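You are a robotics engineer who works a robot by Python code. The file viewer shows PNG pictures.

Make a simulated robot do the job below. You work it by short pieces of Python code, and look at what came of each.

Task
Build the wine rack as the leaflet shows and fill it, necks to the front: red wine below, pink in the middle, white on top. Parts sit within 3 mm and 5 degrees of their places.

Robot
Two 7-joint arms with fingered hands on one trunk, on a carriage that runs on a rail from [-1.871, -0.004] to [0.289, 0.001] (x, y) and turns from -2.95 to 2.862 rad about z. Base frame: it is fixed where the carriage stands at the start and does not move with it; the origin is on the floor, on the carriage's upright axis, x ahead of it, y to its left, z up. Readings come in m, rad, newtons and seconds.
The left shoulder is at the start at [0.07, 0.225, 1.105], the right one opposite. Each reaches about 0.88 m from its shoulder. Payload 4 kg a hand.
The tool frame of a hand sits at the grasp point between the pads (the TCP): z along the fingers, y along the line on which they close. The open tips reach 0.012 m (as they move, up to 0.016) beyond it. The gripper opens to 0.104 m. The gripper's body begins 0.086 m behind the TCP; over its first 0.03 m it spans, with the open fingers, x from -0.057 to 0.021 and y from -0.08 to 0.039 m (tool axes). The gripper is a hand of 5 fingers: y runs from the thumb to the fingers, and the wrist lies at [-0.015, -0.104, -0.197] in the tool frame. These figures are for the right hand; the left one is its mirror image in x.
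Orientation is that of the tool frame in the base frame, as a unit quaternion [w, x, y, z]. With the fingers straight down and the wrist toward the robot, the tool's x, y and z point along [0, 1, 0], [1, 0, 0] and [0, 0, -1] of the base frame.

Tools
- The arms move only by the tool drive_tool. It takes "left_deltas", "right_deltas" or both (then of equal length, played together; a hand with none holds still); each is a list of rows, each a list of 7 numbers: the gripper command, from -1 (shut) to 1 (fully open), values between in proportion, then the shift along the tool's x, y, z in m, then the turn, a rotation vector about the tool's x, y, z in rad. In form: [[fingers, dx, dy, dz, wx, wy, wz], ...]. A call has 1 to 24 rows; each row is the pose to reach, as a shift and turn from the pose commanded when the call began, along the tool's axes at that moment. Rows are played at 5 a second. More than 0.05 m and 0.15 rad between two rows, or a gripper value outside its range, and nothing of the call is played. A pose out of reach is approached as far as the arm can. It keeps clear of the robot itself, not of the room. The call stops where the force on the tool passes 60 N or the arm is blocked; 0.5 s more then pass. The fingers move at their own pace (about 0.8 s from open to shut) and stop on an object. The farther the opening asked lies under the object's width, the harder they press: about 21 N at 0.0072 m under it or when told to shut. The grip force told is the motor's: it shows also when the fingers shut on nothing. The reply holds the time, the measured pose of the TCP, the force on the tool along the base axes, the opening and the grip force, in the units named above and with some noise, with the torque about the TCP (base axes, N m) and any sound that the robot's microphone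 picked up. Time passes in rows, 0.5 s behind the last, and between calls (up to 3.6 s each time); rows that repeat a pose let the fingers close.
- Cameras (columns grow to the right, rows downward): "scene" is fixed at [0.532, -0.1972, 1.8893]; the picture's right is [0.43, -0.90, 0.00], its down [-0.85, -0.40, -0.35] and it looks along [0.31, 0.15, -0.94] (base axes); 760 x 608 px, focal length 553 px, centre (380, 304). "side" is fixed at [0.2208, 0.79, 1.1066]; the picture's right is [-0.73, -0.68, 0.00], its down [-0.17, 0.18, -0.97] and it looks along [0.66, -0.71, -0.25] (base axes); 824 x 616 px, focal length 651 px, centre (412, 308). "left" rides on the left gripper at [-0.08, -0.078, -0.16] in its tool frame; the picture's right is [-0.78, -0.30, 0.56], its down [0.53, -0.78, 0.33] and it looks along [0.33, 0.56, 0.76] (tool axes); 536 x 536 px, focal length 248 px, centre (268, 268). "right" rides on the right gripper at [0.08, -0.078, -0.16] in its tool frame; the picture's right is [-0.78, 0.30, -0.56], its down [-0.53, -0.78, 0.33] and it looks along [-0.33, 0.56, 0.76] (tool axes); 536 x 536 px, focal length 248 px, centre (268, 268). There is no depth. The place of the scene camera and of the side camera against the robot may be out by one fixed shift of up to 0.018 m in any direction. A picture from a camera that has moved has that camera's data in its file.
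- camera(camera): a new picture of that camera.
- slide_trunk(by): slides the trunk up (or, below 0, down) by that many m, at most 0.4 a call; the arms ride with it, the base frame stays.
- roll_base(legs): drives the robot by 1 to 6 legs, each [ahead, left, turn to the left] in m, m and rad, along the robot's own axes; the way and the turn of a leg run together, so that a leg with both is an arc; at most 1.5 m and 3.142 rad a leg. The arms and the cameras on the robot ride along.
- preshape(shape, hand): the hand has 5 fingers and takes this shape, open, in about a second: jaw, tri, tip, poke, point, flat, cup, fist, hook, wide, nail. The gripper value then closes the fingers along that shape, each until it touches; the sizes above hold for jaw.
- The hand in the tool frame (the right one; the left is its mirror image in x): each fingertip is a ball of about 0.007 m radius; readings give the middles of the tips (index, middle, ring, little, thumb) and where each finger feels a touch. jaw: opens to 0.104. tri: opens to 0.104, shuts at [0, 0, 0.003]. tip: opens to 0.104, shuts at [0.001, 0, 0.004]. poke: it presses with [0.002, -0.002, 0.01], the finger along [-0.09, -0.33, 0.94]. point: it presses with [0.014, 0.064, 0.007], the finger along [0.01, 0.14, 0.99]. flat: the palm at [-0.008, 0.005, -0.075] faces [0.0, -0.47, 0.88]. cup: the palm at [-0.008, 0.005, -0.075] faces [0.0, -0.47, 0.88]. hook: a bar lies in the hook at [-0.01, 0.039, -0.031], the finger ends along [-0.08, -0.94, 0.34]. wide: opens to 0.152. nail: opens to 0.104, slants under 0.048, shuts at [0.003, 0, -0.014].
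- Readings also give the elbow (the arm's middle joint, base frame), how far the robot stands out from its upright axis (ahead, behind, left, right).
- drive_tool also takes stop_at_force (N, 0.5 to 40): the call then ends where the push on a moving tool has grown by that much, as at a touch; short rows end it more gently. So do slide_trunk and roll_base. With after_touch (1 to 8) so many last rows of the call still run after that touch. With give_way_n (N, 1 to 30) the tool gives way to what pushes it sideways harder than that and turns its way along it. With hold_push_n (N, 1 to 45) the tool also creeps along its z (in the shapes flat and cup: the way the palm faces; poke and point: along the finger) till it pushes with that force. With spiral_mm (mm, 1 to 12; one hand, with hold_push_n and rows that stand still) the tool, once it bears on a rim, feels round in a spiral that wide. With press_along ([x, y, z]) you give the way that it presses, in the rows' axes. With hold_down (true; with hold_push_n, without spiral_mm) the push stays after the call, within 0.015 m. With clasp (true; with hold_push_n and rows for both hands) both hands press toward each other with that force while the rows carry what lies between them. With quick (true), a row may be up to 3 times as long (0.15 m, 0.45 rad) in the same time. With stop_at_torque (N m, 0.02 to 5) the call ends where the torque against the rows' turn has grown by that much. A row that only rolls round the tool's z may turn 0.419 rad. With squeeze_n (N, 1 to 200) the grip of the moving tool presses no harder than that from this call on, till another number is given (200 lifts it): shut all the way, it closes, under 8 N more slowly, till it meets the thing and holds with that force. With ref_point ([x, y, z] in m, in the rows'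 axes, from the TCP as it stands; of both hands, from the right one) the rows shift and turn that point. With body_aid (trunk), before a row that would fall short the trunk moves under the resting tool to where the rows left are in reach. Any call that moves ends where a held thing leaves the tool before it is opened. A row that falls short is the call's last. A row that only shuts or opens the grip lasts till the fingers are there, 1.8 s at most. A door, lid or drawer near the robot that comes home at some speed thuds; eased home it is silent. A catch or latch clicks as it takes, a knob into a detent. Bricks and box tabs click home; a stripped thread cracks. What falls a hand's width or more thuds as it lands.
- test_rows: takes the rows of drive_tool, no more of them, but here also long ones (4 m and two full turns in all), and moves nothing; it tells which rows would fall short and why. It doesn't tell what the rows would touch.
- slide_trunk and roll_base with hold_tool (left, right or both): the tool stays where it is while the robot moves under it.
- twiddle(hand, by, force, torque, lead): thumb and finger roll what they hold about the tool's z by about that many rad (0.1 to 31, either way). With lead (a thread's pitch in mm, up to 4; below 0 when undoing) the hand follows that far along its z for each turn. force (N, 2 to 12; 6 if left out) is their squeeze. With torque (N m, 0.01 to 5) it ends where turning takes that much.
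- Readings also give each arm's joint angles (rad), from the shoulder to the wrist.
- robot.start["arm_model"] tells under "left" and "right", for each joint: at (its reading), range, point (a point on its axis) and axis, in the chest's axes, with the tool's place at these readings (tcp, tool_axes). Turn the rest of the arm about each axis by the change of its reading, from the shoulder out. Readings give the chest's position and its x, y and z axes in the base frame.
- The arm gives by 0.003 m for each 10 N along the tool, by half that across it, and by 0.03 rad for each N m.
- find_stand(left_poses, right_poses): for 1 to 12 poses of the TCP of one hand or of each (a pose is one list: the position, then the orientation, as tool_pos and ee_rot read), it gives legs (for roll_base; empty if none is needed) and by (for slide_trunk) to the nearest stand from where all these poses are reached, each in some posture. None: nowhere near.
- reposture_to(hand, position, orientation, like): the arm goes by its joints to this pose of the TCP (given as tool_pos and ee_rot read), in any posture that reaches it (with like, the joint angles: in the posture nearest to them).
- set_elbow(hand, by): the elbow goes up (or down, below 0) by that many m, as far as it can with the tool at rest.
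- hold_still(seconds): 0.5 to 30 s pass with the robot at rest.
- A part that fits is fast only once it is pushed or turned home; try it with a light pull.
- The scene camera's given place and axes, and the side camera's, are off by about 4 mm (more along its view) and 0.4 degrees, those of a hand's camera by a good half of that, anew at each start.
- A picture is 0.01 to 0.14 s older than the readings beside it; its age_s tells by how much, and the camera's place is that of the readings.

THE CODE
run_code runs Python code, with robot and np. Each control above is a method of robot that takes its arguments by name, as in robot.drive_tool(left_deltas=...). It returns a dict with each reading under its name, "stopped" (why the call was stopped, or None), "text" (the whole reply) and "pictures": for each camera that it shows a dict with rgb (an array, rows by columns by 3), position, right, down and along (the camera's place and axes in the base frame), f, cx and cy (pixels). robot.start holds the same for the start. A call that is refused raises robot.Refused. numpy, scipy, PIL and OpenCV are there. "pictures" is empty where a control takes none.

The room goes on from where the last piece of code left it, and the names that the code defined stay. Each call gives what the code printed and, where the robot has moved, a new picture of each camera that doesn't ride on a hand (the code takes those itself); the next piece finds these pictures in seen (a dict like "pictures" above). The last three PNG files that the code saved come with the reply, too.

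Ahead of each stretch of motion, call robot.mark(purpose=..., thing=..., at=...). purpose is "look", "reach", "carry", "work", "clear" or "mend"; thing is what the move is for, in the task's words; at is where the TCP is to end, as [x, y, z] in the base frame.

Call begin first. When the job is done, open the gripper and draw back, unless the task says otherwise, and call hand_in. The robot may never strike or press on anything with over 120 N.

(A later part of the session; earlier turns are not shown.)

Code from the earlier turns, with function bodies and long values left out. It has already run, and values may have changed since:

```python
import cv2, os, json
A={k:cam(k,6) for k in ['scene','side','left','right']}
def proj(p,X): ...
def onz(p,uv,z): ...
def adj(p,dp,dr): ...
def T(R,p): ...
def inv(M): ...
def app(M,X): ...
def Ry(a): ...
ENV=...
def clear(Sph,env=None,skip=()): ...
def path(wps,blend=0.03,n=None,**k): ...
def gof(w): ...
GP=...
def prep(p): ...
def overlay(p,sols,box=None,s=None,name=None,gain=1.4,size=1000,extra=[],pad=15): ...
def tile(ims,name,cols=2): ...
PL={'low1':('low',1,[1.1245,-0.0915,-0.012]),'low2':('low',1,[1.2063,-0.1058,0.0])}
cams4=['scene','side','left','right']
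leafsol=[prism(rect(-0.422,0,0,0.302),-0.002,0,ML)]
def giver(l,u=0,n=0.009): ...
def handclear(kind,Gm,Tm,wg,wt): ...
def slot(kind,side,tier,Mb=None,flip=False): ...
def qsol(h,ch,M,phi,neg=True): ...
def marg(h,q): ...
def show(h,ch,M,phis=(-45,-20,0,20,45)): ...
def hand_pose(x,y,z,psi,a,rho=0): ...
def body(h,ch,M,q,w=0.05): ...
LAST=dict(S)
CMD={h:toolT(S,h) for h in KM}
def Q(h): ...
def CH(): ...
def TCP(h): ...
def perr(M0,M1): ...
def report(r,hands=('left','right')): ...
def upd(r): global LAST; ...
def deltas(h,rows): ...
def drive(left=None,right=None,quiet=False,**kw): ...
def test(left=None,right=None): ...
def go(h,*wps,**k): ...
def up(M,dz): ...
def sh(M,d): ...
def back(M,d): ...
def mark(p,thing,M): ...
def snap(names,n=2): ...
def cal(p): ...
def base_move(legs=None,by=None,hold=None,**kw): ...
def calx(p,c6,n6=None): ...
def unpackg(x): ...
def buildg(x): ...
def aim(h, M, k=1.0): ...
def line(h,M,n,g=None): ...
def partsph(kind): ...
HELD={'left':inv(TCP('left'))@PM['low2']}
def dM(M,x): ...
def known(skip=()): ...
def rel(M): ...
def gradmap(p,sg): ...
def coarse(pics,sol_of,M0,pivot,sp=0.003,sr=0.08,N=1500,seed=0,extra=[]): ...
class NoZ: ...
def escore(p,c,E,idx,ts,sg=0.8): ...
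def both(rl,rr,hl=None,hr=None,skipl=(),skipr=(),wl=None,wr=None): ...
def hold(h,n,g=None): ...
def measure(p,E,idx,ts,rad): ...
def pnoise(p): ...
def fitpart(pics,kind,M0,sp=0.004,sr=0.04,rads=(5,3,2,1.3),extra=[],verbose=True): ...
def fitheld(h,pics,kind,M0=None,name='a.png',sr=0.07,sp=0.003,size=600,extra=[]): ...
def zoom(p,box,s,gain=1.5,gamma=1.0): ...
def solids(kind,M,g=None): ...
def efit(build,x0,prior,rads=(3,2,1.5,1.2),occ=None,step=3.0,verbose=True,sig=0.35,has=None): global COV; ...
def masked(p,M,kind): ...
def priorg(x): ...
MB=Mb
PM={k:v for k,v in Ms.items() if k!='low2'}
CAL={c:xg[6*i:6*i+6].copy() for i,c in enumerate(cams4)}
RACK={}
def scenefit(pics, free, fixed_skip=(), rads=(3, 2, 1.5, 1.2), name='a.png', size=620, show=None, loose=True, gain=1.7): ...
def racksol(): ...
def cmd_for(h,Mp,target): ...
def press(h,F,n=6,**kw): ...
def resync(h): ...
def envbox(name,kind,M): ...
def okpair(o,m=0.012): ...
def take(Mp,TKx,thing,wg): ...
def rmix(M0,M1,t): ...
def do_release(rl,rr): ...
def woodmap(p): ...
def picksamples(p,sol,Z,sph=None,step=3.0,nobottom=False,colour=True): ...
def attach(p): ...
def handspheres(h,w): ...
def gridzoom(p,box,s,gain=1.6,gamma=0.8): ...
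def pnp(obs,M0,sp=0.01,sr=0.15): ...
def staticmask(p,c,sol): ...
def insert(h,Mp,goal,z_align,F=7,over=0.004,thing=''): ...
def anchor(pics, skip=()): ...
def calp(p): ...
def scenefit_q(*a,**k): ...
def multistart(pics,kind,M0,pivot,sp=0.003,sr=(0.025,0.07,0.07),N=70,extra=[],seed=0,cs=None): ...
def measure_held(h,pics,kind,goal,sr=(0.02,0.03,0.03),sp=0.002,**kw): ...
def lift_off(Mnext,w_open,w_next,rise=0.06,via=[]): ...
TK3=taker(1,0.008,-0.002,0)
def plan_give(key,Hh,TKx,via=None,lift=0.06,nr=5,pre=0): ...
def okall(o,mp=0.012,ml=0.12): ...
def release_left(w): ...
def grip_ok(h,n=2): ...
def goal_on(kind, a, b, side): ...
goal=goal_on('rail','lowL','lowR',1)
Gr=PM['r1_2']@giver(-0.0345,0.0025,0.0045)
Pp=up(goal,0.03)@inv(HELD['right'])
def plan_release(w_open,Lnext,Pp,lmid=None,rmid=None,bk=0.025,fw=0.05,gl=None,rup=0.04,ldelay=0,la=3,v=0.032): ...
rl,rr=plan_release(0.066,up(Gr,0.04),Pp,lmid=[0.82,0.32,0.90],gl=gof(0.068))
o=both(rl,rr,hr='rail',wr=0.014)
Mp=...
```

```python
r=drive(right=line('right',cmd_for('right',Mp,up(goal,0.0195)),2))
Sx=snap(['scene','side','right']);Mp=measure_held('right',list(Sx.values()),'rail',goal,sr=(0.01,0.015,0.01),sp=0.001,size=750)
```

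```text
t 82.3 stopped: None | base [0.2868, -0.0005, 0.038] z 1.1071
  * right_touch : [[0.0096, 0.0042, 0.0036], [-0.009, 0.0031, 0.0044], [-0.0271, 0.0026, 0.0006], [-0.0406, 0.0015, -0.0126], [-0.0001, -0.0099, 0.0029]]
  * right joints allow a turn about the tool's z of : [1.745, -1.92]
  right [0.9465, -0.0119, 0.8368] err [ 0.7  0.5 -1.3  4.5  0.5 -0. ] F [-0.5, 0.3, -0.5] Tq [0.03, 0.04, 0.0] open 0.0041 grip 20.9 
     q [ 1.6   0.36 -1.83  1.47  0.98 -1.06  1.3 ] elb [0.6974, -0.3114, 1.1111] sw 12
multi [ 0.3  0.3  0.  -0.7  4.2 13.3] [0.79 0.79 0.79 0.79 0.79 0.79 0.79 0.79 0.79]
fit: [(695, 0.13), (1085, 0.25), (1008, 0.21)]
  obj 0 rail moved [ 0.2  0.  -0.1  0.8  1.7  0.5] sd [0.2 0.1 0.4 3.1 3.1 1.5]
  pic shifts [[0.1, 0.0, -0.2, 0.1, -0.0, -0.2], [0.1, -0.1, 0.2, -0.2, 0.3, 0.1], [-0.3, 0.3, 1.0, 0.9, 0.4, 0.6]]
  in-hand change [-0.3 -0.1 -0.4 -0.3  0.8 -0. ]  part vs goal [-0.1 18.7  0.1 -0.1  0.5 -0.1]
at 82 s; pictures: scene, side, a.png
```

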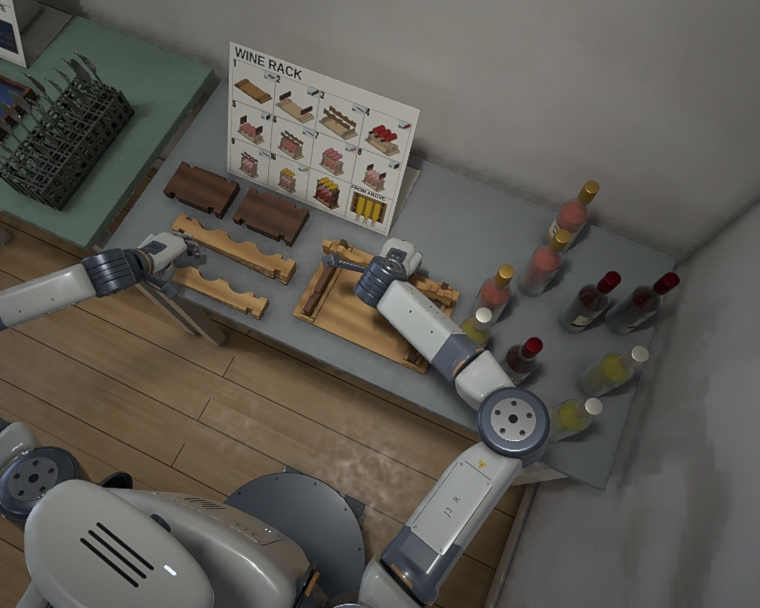

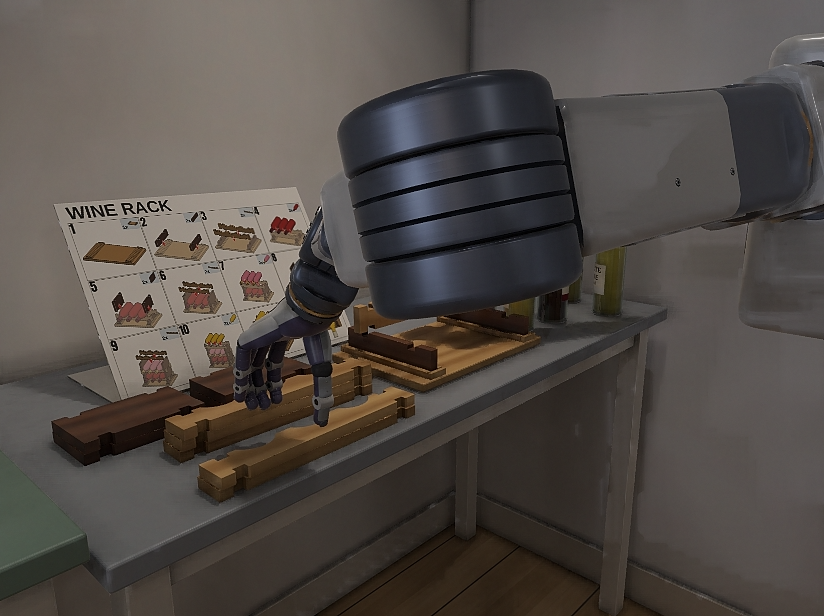

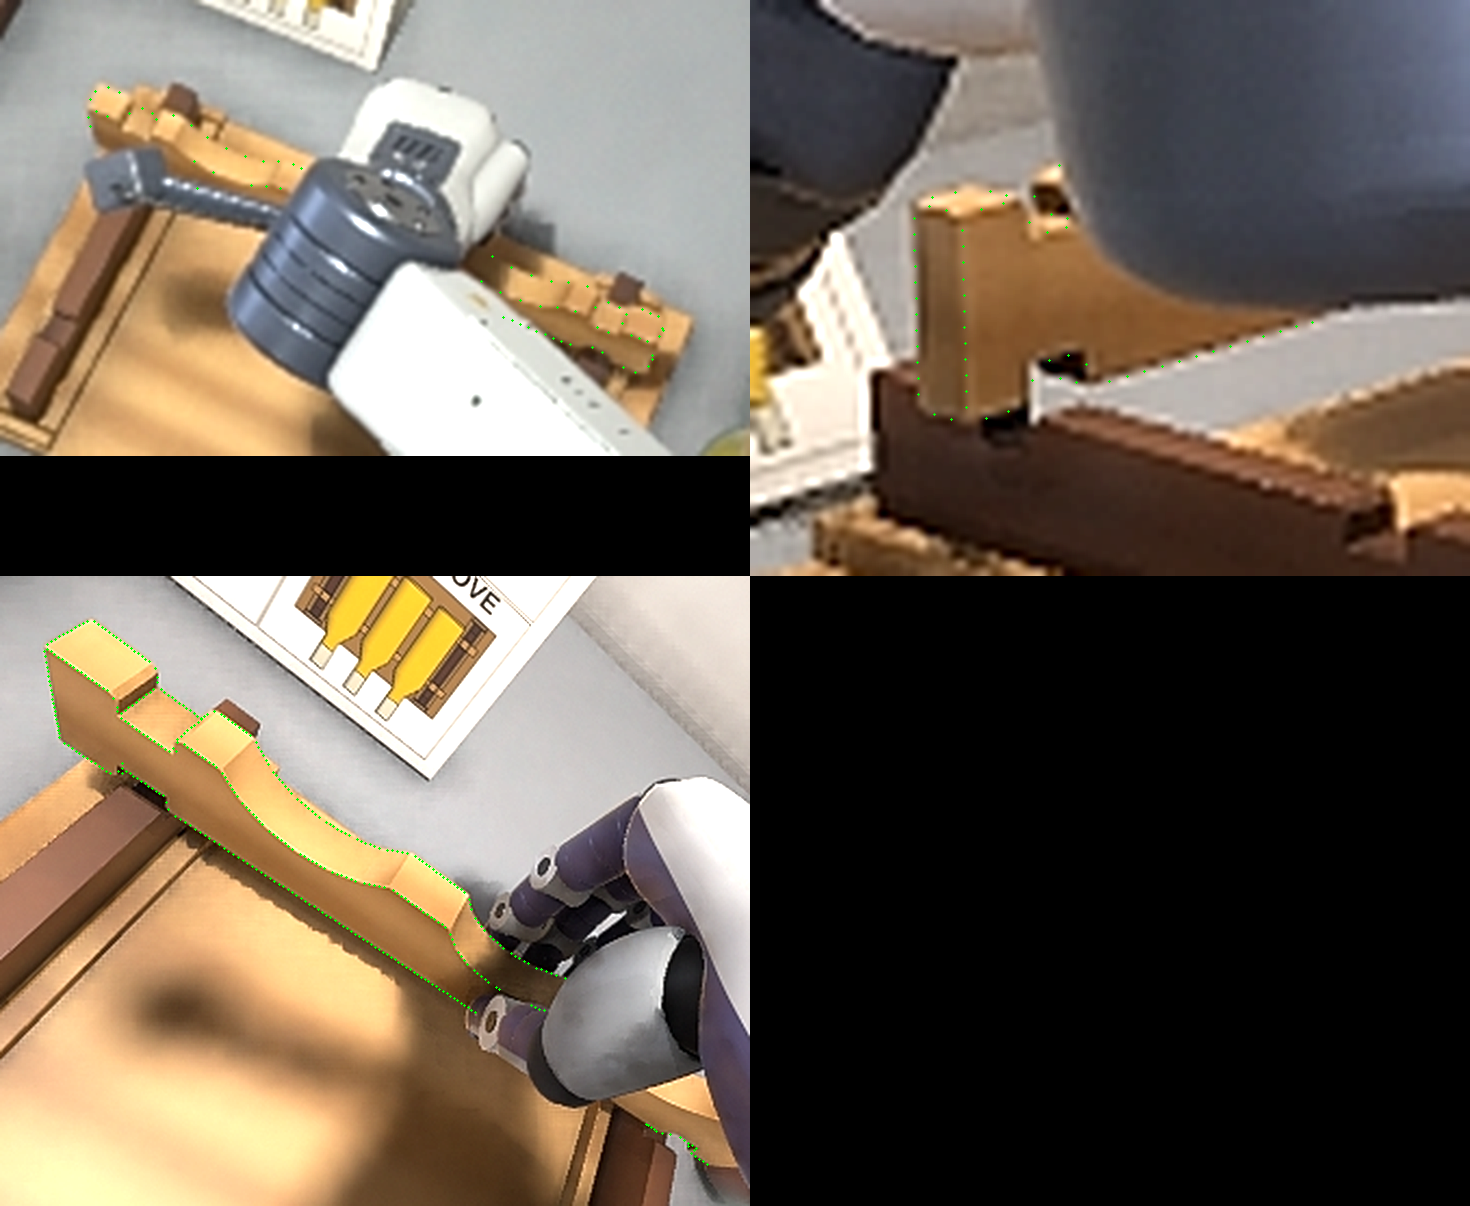

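```python
def insert(h,Mp,goal,z_align,F=7,over=0.004,thing='',na=None):
    mark('work',thing,goal@inv(HELD[h]));C0=CMD[h]
    Ma=cmd_for(h,Mp,up(goal,z_align));Mc=cmd_for(h,Mp,up(goal,-over));n=int(np.ceil((z_align+over)/0.0045))
    na=na or (1 if np.linalg.norm(Ma[:3,3]-C0[:3,3])<0.004 else 2 if np.linalg.norm(Ma[:3,3]-C0[:3,3])<0.012 else 3)
    rows=path([(C0,-1),(Ma,-1)],n=na,a=0,b=0)+path([(Ma,-1),(Mc,-1)],n=n,a=0,b=0)
    z0=TCP(h)[2,3];r=drive(**{h:rows},stop_at_force=F);print('went down %.1f of %.1f'%((z0-TCP(h)[2,3])*1000,(C0[2,3]-Mc[2,3]-over)*1000));return r
def check_seat(kind,goal,h='right',cams=('scene','side','right'),**kw):
    global Sx
    Sx=snap(cams);(Mp,),cs=scenefit(list(Sx.values()),[(kind,TCP(h)@HELD[h],0.003,0.02)],rads=(4,3,2,1.5,1.2),**kw);print('seat error',rel(inv(goal)@Mp));return Mp
r=insert('right',Mp@T(Ry(0.005),[0,0,0]),goal,0.0175,thing='first rail into the rear notches')
Mp=check_seat('rail',goal,size=750)
```

```text
t 84.1 stopped: stopped in row 6 (right hand): the force on the tool changed by as much as was asked; the commanded pose now lies on the row's line, as far along as the tool got | base [0.2868, -0.0005, 0.038] z 1.107
  * right_touch : [[0.0049, 0.0047, 0.0044], [-0.0102, 0.0024, 0.0041], [-0.0264, 0.0014, -0.0005], None, [-0.0018, -0.0101, 0.0013]]
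  * right joints allow a turn about the tool's z of : [1.745, -1.92]
  * stopped in row 6 (right hand) : the force on the tool changed by as much as was asked; the commanded pose now lies on the row's line, as far along as the tool got
  right [0.9472, -0.0126, 0.8271] err [0. 0. 0. 0. 0. 0.] F [0.2, 0.4, 1.7] Tq [-0.03, 0.0, 0.04] open 0.0055 grip 20.5 
     q [ 1.57  0.36 -1.83  1.46  0.95 -1.05  1.32] elb [0.6931, -0.311, 1.1028] sw 11
went down 9.7 of 18.7
fit: [(681, 0.13), (1082, 0.27), (906, 0.22)]
  obj 0 rail moved [  0.8  -1.2  -0.2  -3.8  -4.7 -26.3] sd [0.2 0.1 0.4 3.2 3.3 1.6]
  pic shifts [[0.1, 0.1, -0.2, 0.0, -0.0, -0.1], [0.5, -0.3, 0.0, -0.1, 0.3, 0.1], [-0.5, 1.9, 0.5, -0.3, -0.7, 0.3]]
seat error [ 1.8  8.7 -1.4  0.4 -1.1  0. ]
at 84 s; pictures: scene, side, a.png
```

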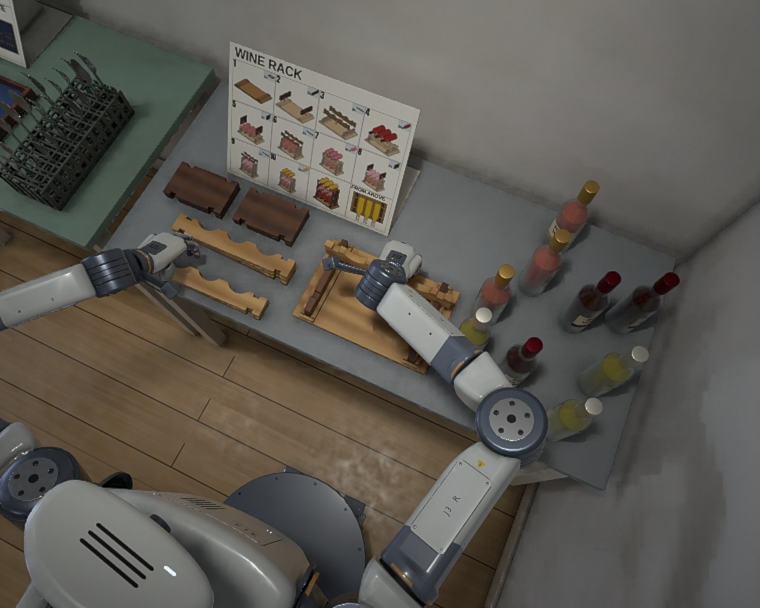

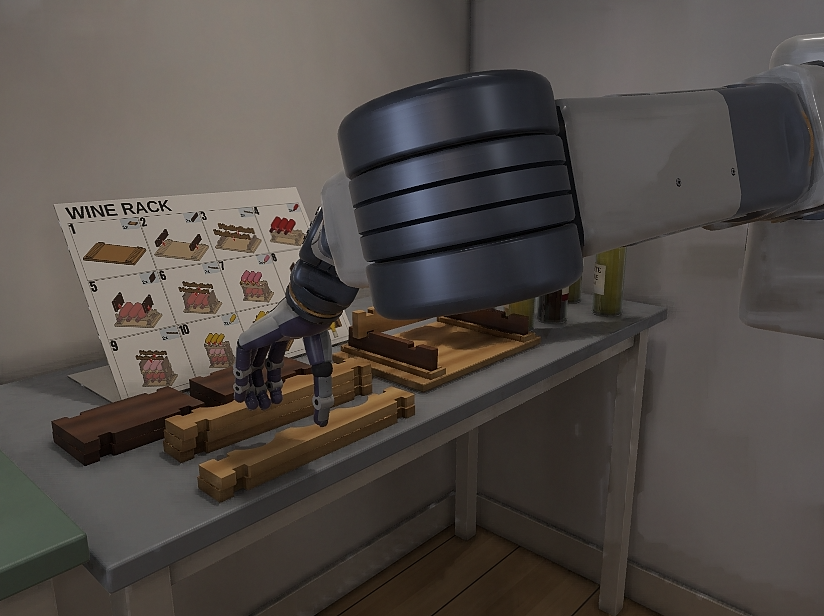

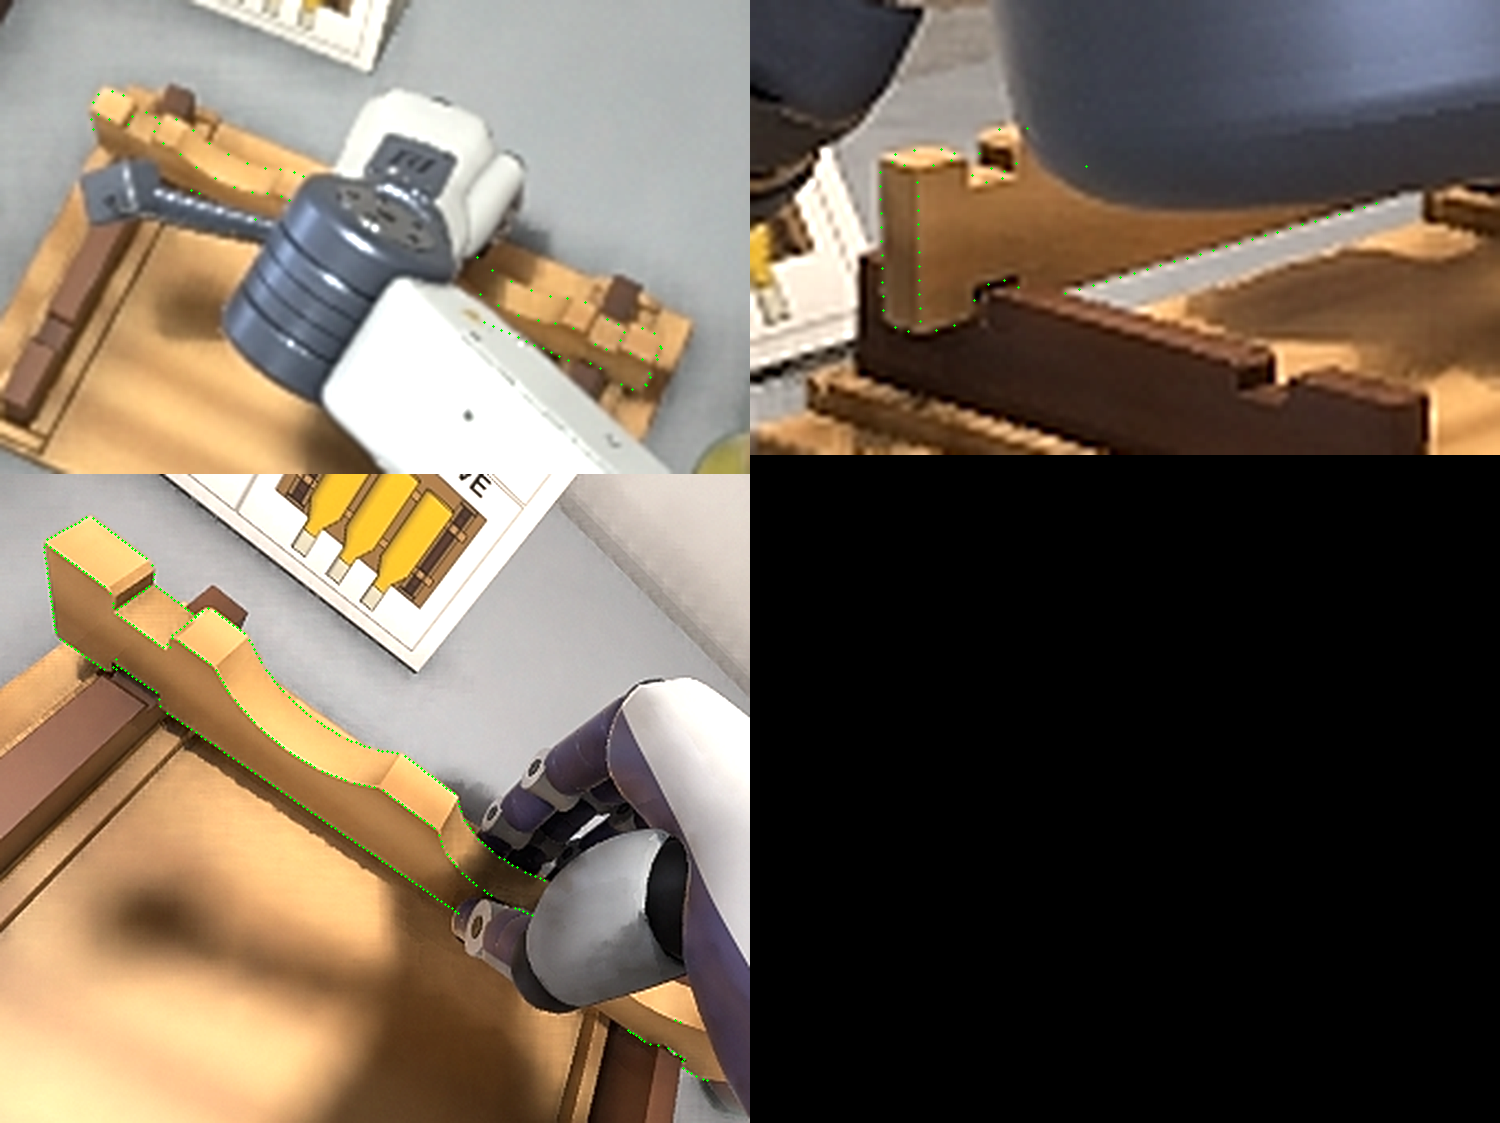

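```python
def fitrack(pics,held=None,names=None,name='a.png',sp=0.001,**kw):
    # free the base as a whole (x,y,yaw) with everything on it, plus small play of each named part
    global MB
    ps=[attach(p) for p in pics];cs=[calx(p,CAL[p['name']]) for p in ps];n=len(ps);k=np.array([pnoise(p) for p in ps]);keys=list(RACK);names=keys if names is None else names
    ls=[(solids(PL[q][0],PM[q]),True) for q in PM];m=3+6*len(names)+(6 if held else 0)
    def poses(x):
        D=dM(MB,np.r_[x[0],x[1],0,0,0,x[2]])@inv(MB);P_={q:D@RACK[q][1] for q in keys}
        for i,q in enumerate(names): P_[q]=dM(P_[q],x[3+6*i:9+6*i])
        return D@MB,P_,(dM(held[1],x[m-6:m]) if held else None)
    def build(x):
        Mb,P_,Mh=poses(x)
        return [adj(c,x[m+6*i:m+3+6*i],x[m+3+6*i:m+6+6*i]) for i,c in enumerate(cs)],([(solids(held[0],Mh),False)] if held else [])+[(solids('base',Mb),False)]+[(solids(RACK[q][0],P_[q]),False) for q in keys]+ls,leafsol+kw.get('extra',[])
    sg=np.r_[0.003,0.003,0.02,np.tile([sp]*3+[0.015]*3,len(names)),[0.002]*3+[0.02]*3 if held else [],k.ravel()]
    x,s=efit(build,np.zeros(m+6*n),lambda x:x/sg,rads=kw.get('rads',(3,2,1.5,1.2)));Mb,P_,Mh=poses(x)
    print('base moved',np.round(x[:3]*1000,1),'sd',np.round(s[:3]*1000,1),'pics',np.round(x[m:].reshape(-1,6)*1000,1).tolist())
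    for i,q in enumerate(names): print('  ',q,np.round(x[3+6*i:9+6*i]*1000,1),'sd',np.round(s[3+6*i:9+6*i]*1000,1))
    cs2,objs,ex=build(x)
    if name: tile([overlay(c,[q for s_,_ in objs[:len(objs)-len(ls)] for q in s_],gain=1.5,size=kw.get('size',750),extra=ex) for c in cs2],name)
    return Mb,P_,Mh
Mb,P_,Mh=fitrack(list(Sx.values()),held=('rail',Mp))
for q in P_: print(q,rel(inv(slot('low',1 if q=='lowL' else -1,0,Mb))@P_[q]))
print(rel(inv(slot('rail',1,0,Mb))@Mh))
```

```text
fit: [(697, 0.14), (1079, 0.26), (762, 0.2)]
base moved [0.1 0.9 1.1] sd [0.2 0.2 1.1] pics [[0.4, 0.6, -0.7, 0.0, -0.0, -0.0], [0.6, -0.5, -0.0, 0.1, 0.3, 0.2], [-0.2, -0.0, -0.6, 5.5, -2.6, 4.6]]
   lowR [ 0.3  0.8 -0.3 -1.5  6.8 -6.2] sd [ 0.4  0.4  0.4 10.2  6.1  6. ]
   lowL [ 0.5 -1.6  0.5 13.1 -3.8  0.6] sd [ 0.3  0.3  0.2 12.7  4.2  3.5]
lowR [ 0.5  0.4 -0.1 -1.2  0.  -0.2]
lowL [ 0.7  1.4  2.   1.  -0.1  0.2]
[ 3.7  9.2 -2.   0.6 -1.2  0.1]
at 84 s; pictures: a.png
```

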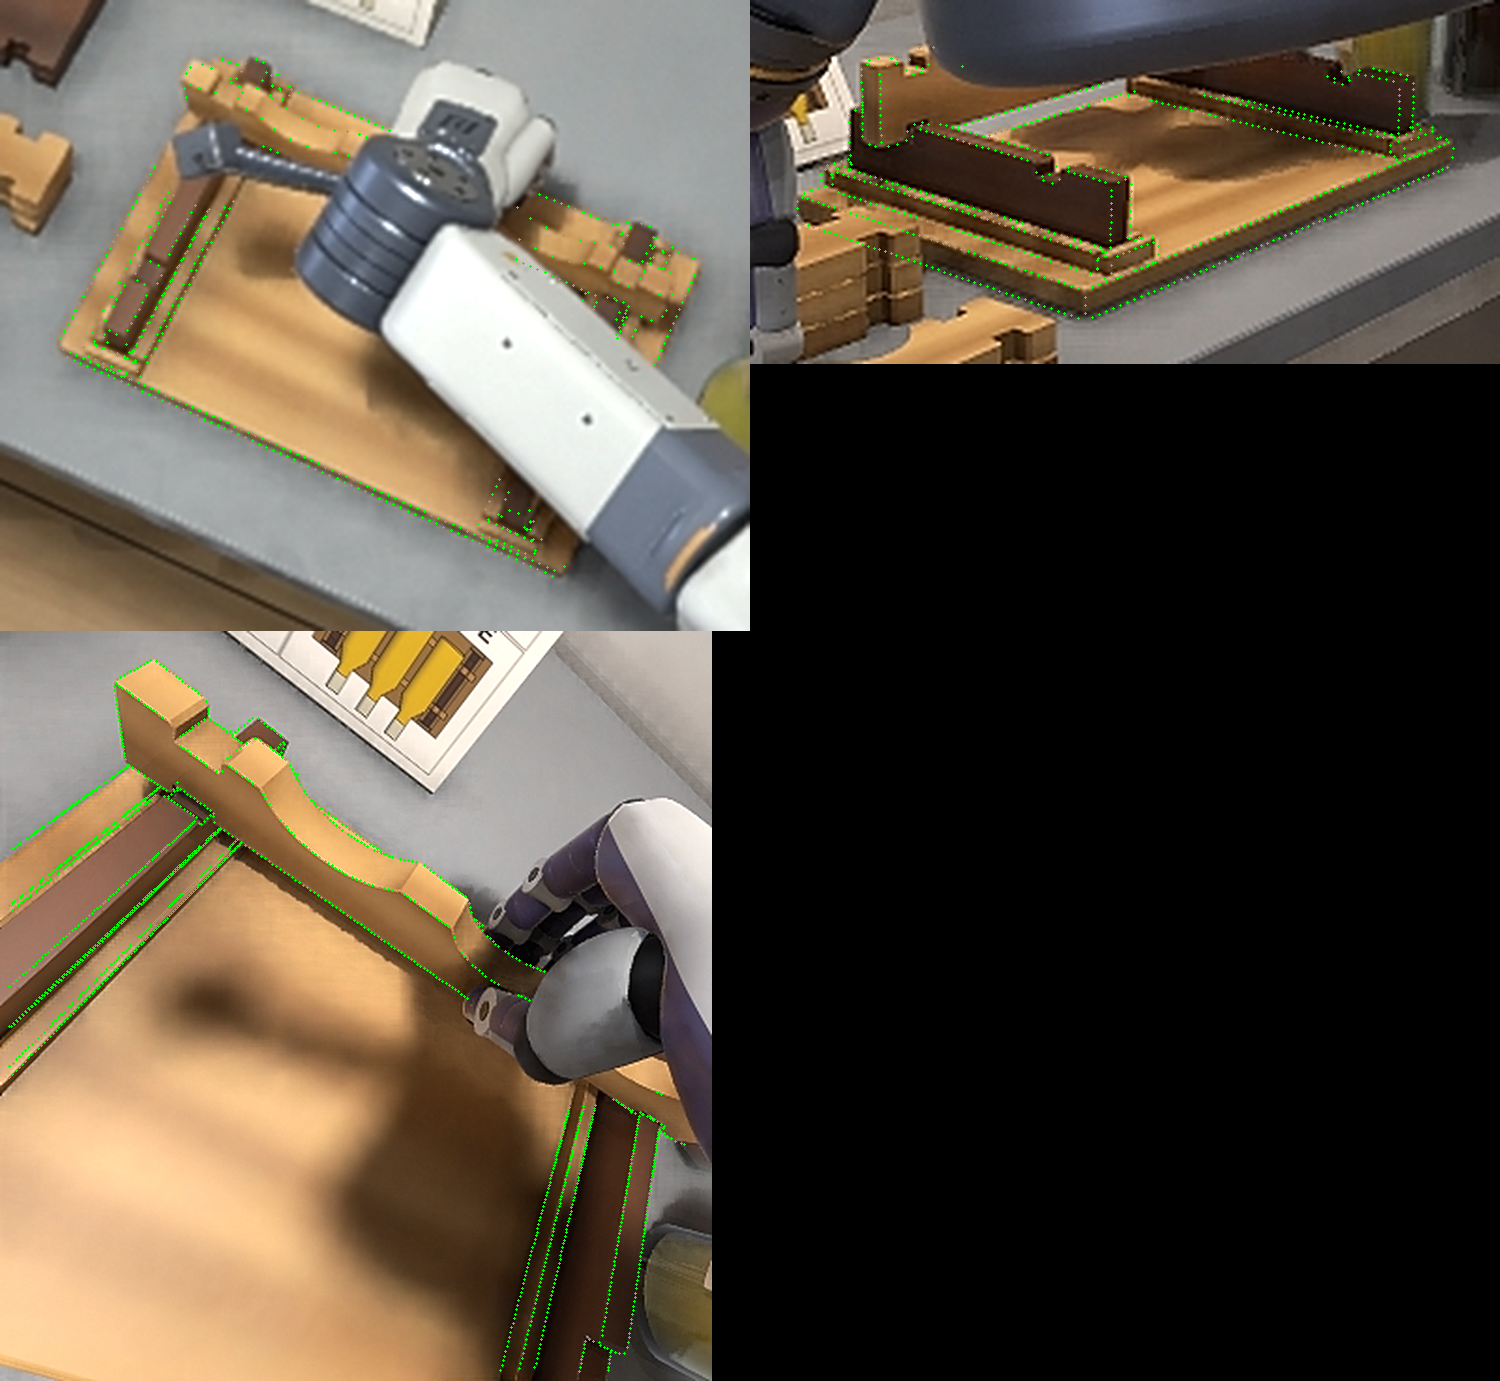

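```python
def shift2(p0,p1,uv,r=9):
    x,y=int(uv[0]),int(uv[1]);f=lambda p:np.dstack([woodmap(p)*0.5,np.sqrt(prep(p).mean(2))]).astype(np.float32)
    a=f(p0)[y-r:y+r,x-r:x+r];b=f(p1)[y-r-6:y+r+6,x-r-6:x+r+6];a=cv2.resize(a,None,fx=6,fy=6,interpolation=cv2.INTER_CUBIC);b=cv2.resize(b,None,fx=6,fy=6,interpolation=cv2.INTER_CUBIC)
    m=cv2.matchTemplate(b,a,cv2.TM_CCOEFF_NORMED);j=np.unravel_index(m.argmax(),m.shape);return np.array([j[1]/6-6,j[0]/6-6]),float(m.max())
def base_shift(pics,ref=A):
    for c in('scene','side'):
        if c not in pics: continue
        cc=calx(ref[c],CAL[c])
        for nm,X_ in(('FL',[-.099,.154,0]),('FR',[-.099,-.154,0]),('BL',[.099,.154,0]),('BR',[.099,-.154,0])):
            uv=proj(cc,app(MB0,X_))[0];d,q=shift2(ref[c],pics[c],uv,6)
            if q>0.85: print(c,nm,np.round(d,2),'%.2f'%q,np.round((onz(cc,uv+d,MB0[2,3])-onz(cc,uv,MB0[2,3]))[:2]*1000,1))
MB0=MB.copy();base_shift(Sx)
tile([zoom(A['scene'],(285,290,335,340),8),zoom(Sx['scene'],(285,290,335,340),8),zoom(A['side'],(400,355,460,400),8),zoom(Sx['side'],(400,355,460,400),8)],'a.png')
```

```text
scene FL [0. 0.] 1.00 [0. 0.]
scene FR [ 0.67 -0.17] 0.92 [ 0.9 -1.1]
scene BL [-6.    0.17] 0.97 [-6.1 12.1]
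scene BR [0. 0.] 1.00 [0. 0.]
side FL [-0.17  0.  ] 0.98 [0.2 0.2]
side FR [0.5  0.33] 0.86 [-1.7  1.1]
side BL [0.   0.17] 0.91 [-0.6  0.5]
at 84 s; pictures: a.png
```

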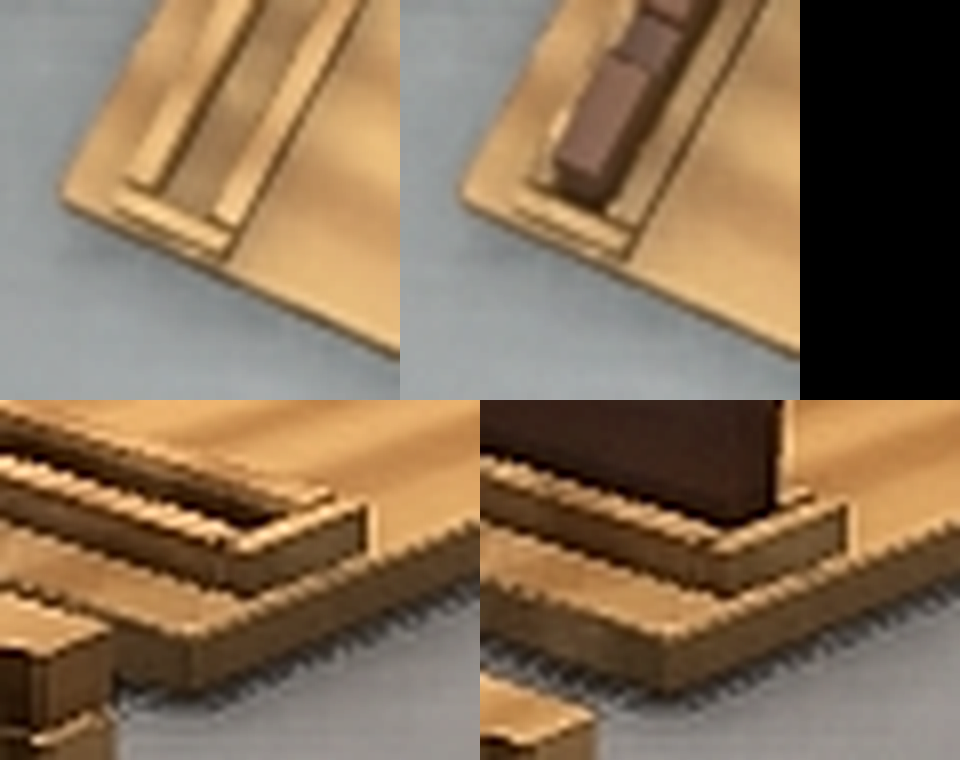

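```python
print(LAST['text'])
Sx2=snap(['scene','side','right','left'])
tile([zoom(Sx2['scene'],(0,0,760,608),1.3,gain=1.2),zoom(Sx2['side'],(0,0,824,616),1.3,gain=1.2)],'a.png',cols=2)
tile([zoom(Sx2['right'],(0,0,536,536),1.8,gain=1.4),zoom(Sx2['left'],(0,0,536,536),1.8,gain=1.4)],'b.png',cols=2)
print(GP, RACK.keys(), ENV.keys())
```

```text
t: 84.1
left_tool_pos: [0.772, 0.3887, 0.8235]
left_ee_rot: [-0.003, 0.691, 0.723, 0.003]
left_ft_force: [0.1, -0.3, -0.5]
left_wrist_torque: [-0.03, 0.0, -0.01]
left_opening: 0.0673
left_grip_force: 0.0
left_shape: jaw
left_fingertips: [[-0.0062, 0.0412, 0.0041], [0.0107, 0.0412, 0.0037], [0.0264, 0.0413, 0.0001], [0.0422, 0.0417, -0.0123], [0.0004, -0.0423, 0.0029]]
left_joint angles: [1.225, 1.424, -1.475, 2.072, 0.909, -0.913, 0.881]
left_elbow: [0.4014, 0.565, 1.0854]
right_tool_pos: [0.9472, -0.0126, 0.8271]
right_ee_rot: [-0.002, 0.679, 0.734, 0.007]
right_ft_force: [0.2, 0.4, 1.7]
right_wrist_torque: [-0.03, 0.0, 0.04]
right_opening: 0.0055
right_grip_force: 20.5
right_shape: jaw
right_fingertips: [[0.0038, 0.0096, 0.0035], [-0.0111, 0.0091, 0.0039], [-0.0271, 0.0063, 0.0001], [-0.0416, 0.0067, -0.012], [-0.0014, -0.0149, 0.0018]]
right_touch: [[0.0049, 0.0047, 0.0044], [-0.0102, 0.0024, 0.0041], [-0.0264, 0.0014, -0.0005], -, [-0.0018, -0.0101, 0.0013]]
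right_joint angles: [1.573, 0.358, -1.827, 1.463, 0.951, -1.054, 1.321]
right_elbow: [0.6931, -0.311, 1.1028]
right joints allow a turn about the tool's z of: [1.745, -1.92]
trunk travel left (down, up): [-0.602, 0.338]
robot x, y, heading: [0.2868, -0.0005, 0.038]
stands out: [0.708, 2.382, 0.626, 0.4]
chest position: [0.2874, 0.0005, 1.107]
chest axes: [[0.9992, 0.0396, 0.0003], [-0.0396, 0.9992, -0.0001], [-0.0003, 0.0001, 1.0]]
stopped in row 6 (right hand): the force on the tool changed by as much as was asked; the commanded pose now lies on the row's line, as far along as the tool got
{'t': 0.0136686942820771, 'nw': 0.0148, 'nm': 0.018, 'nd': 0.0079, 'nc': 0.002, 'railL': 0.2899595425293734, 'railH': 0.041895191290406184, 'tallL': 0.1495603792548232, 'tallH': 0.08960857210103783, 'lowL': 0.17936321503309435, 'lowH': 0.039658471864296545, 'sy': 0.11997760371821996, 'sx': 0.049889559102640535, 'scw': 0.026282974259222703, 'scd': 0.01469083014979426, 'pitch': 0.07391428820888868, 'bL': 0.19825484929669973, 'bW': 0.3081005490285406, 'bt': 0.014358055134316866, 'rh': 0.01073289297677858, 'gw': 0.015823517314107804, 'rw': 0.008805675602672347, 'gl': 0.18172758385486854, 'gc': 0.0014842213946532452, 'gh': 0.004} dict_keys(['lowR', 'lowL']) dict_keys(['table', 'wallR', 'wallB', 'leaflet', 'base', 'green', 'P3', 'P2', 'P1', 'W1', 'R1', 'R2', 'R3', 'W2', 'W3', 'rimL', 'rimR', 'r1_1', 'r2_1', 'r1_2', 'r2_2', 'r2_3', 'tA_1', 'tB_1', 'tA_2', 'tB_2', 'lowR', 'lowL'])
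at 84 s; pictures: b.png
```

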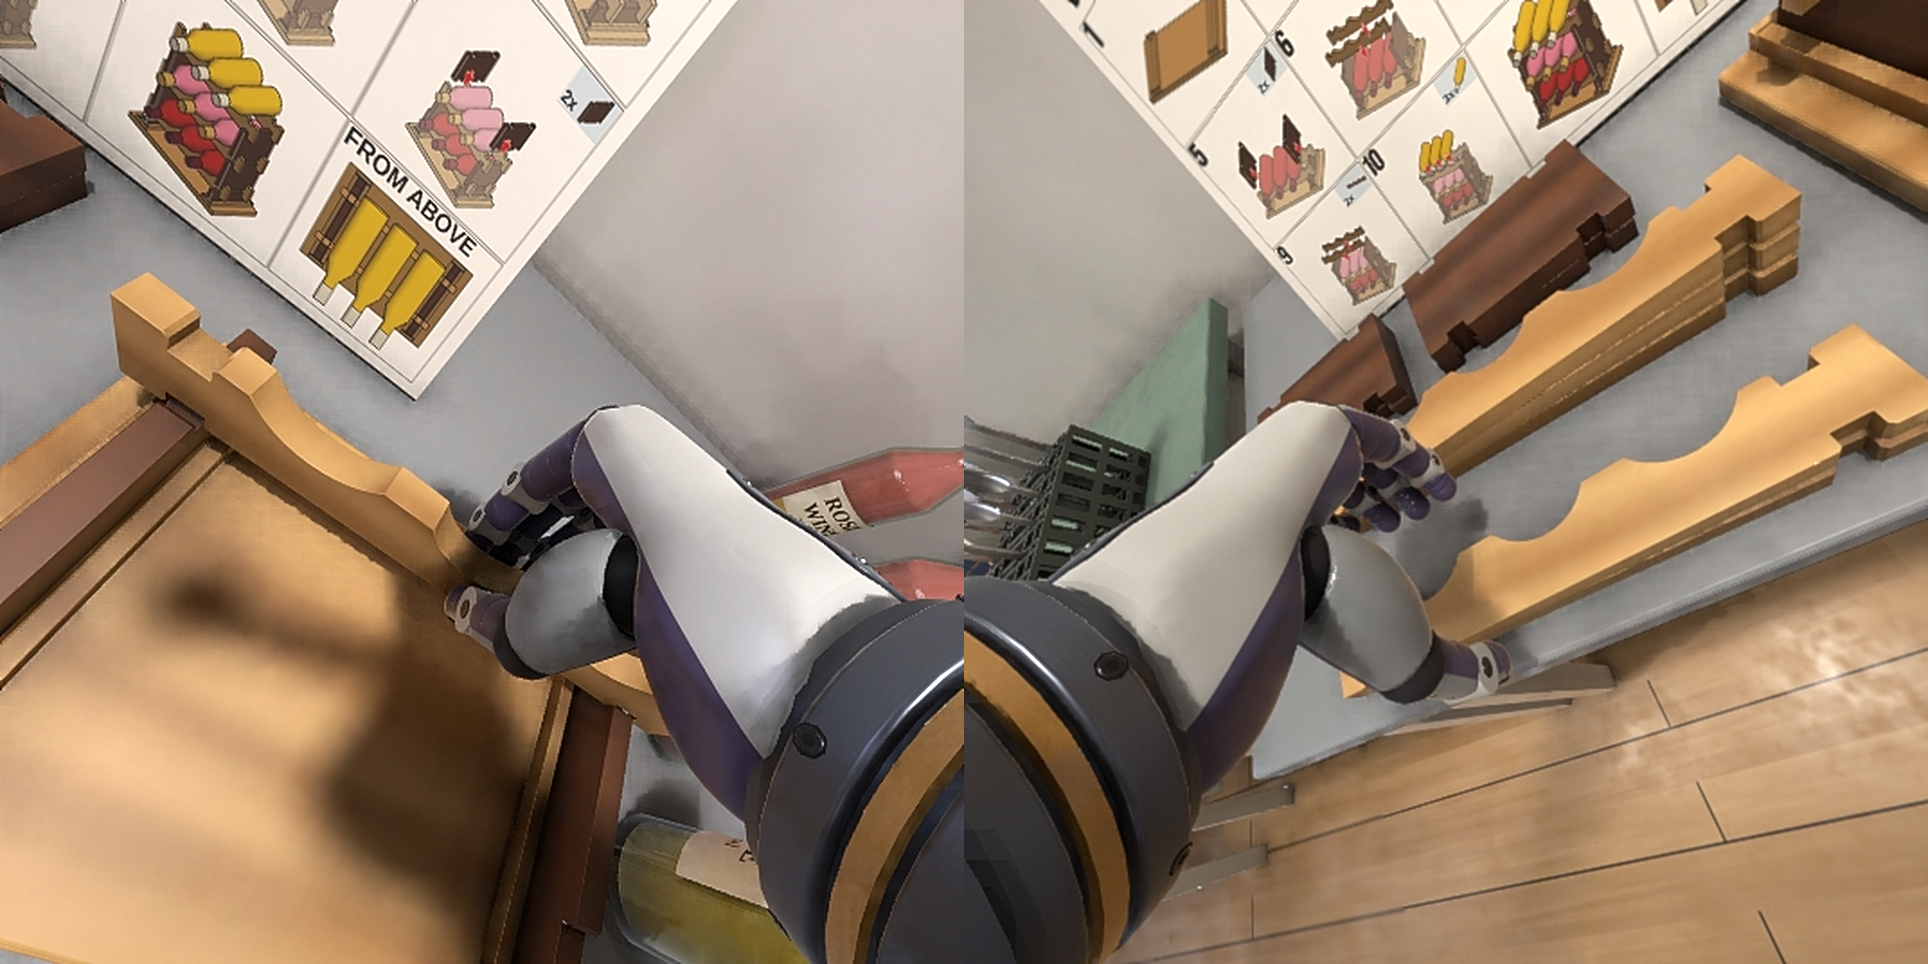

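```python
print('goal',goal[:3,3],'Mp',Mp[:3,3],rel(inv(goal)@Mp))
(Mp2,),cs=scenefit([Sx2[k] for k in('scene','side','right')],[('rail',Mp,0.003,0.02)],rads=(2.5,2,1.5,1.2),name='c.png')
print(rel(inv(goal)@Mp2))
for e in(-1,1): print(e, (app(Mp2,[e*0.12,-0.013,0])-app(goal,[e*0.12,-0.013,0]))*1000)
tile([zoom(Sx2['right'],(50,140,170,280),6,gain=1.6),zoom(Sx2['right'],(290,340,400,450),6,gain=1.9)],'d.png')
```

```text
goal [ 0.9436 -0.003   0.8182] Mp [ 0.9451 -0.0048  0.8269] [ 1.8  8.7 -1.4  0.4 -1.1  0. ]
fit: [(684, 0.14), (1079, 0.28), (686, 0.19)]
  obj 0 rail moved [ 0.4 -1.4 -0.6  2.8 -4.8 -0.1] sd [0.3 0.2 0.4 3.9 3.4 2. ]
  pic shifts [[0.1, -0.0, -0.0, 0.0, -0.0, -0.2], [0.4, -0.3, 0.1, -0.0, 0.3, 0.1], [0.1, 0.4, -1.0, -0.2, -1.7, -1.3]]
[ 3.2  8.1 -1.8  0.7 -1.1 -0.2]
-1 [ 4.3088 -3.1472  8.4402]
1 [-0.4237 -3.1153  7.7462]
at 84 s; pictures: c.png, d.png
```

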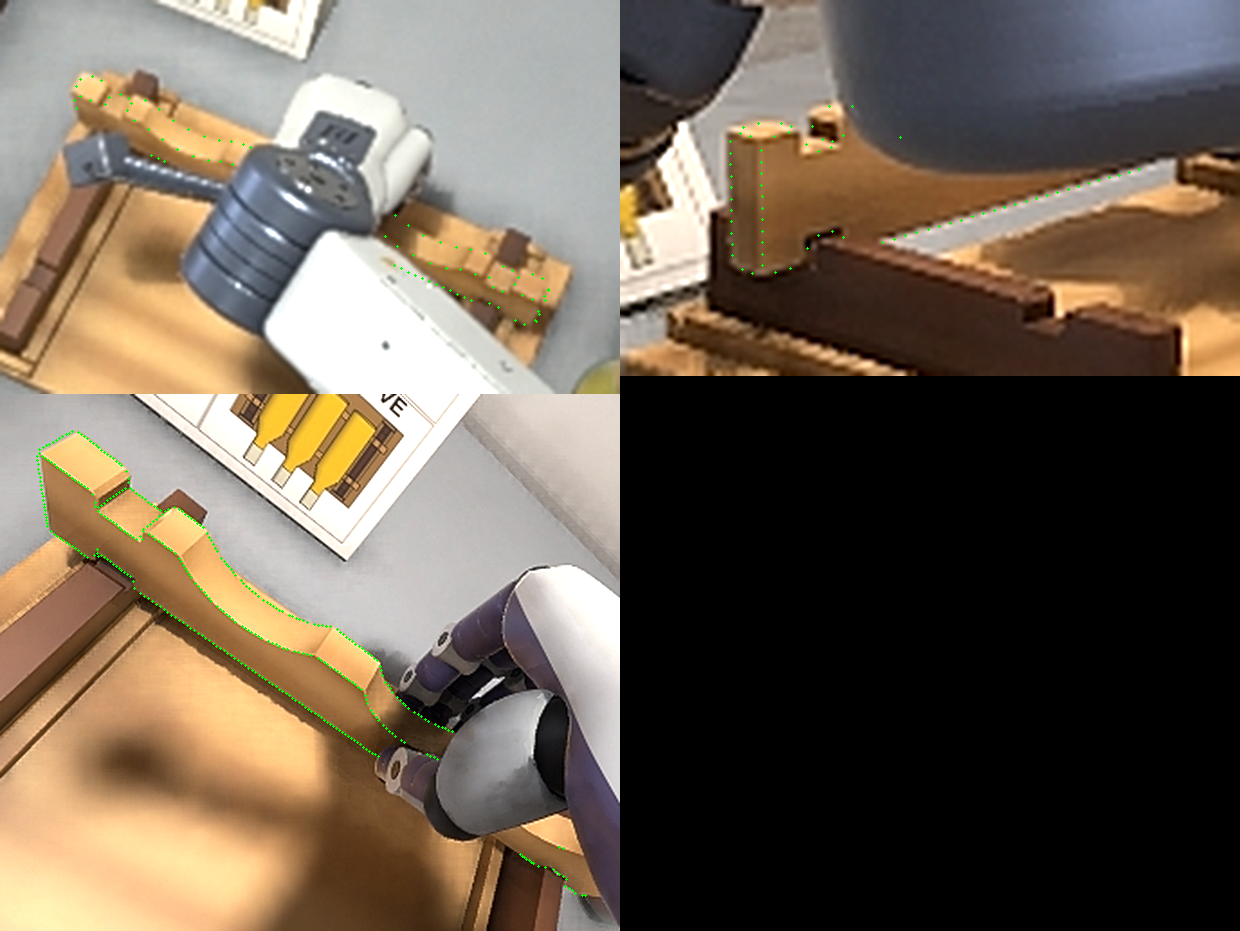

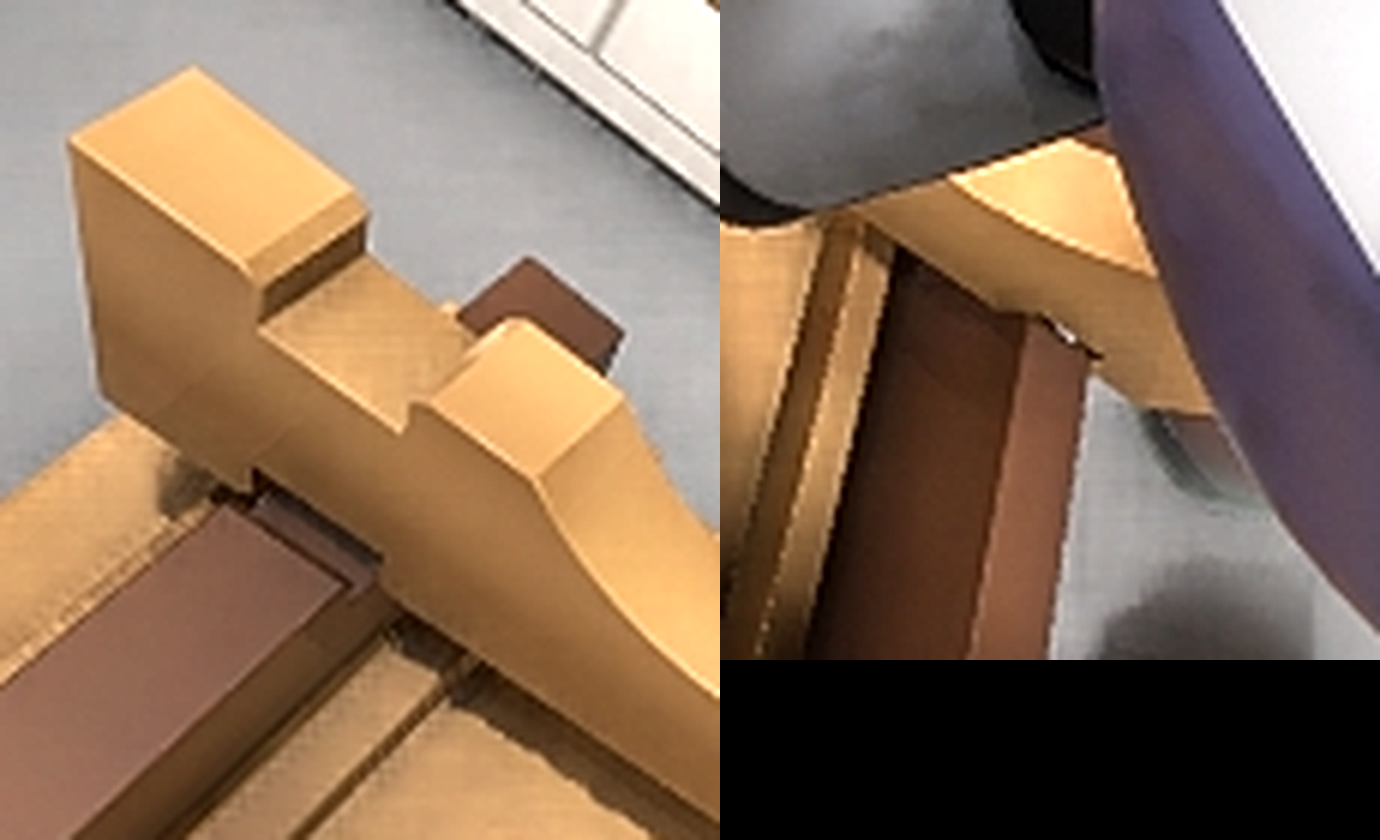

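```python
Ms,cs=scenefit([Sx2[k] for k in('scene','side','right')],[('rail',Mp,0.003,0.02),('low',RACK['lowL'][1],0.002,0.05),('low',RACK['lowR'][1],0.002,0.05)],fixed_skip=('lowL','lowR'),rads=(4,3,2,1.5,1.2),name='c.png',size=900)
print(rel(inv(goal)@Ms[0]))
for k,M in zip(('lowL','lowR'),Ms[1:]):
    print(k,rel(inv(slot('low',1 if k=='lowL' else -1,0))@M),rel(inv(slot('low',1 if k=='lowL' else -1,0))@RACK[k][1]), app(M,[0.05,0.02,0]),app(M,[-0.05,0.02,0]))
print([app(Ms[0],[e*0.12,-0.013,0]) for e in(-1,1)])
```

```text
fit: [(688, 0.13), (1080, 0.24), (1004, 0.17)]
  obj 0 rail moved [ 0.3 -0.  -0.2  1.1 -0.1  0.7] sd [0.3 0.1 0.3 3.  3.3 1.6]
  obj 1 low moved [ 0.6 -0.6  0.5 49.6 -3.6  2.9] sd [ 0.3  0.3  0.2 15.6  4.2  2.2]
  obj 2 low moved [ -0.1   1.2   0.4  -6.9   8.2 -10.5] sd [ 0.4  0.5  0.4 13.6  6.8  6.6]
  pic shifts [[0.1, -0.1, -0.0, 0.0, -0.0, -0.1], [0.3, -0.2, 0.1, -0.2, 0.3, 0.2], [-0.1, 1.8, 0.3, 0.4, -0.1, 0.8]]
[ 1.8  8.6 -1.7  0.4 -1.1 -0.1]
lowL [0.9 1.4 1.  3.1 0.1 0.2] [ 0.3  0.9  0.4  0.3 -0.1 -0. ] [0.9439 0.1152 0.8139] [0.8439 0.1147 0.8136]
lowR [ 0.   1.  -0.5 -1.5 -0.2 -0.3] [ 0.2  0.6  0.7 -1.1  0.4  0.2] [ 0.9442 -0.1218  0.8131] [ 0.8442 -0.1218  0.8137]
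[array([0.9473, 0.1151, 0.8139]), array([ 0.9436, -0.1248,  0.8136])]
at 84 s; pictures: c.png
```

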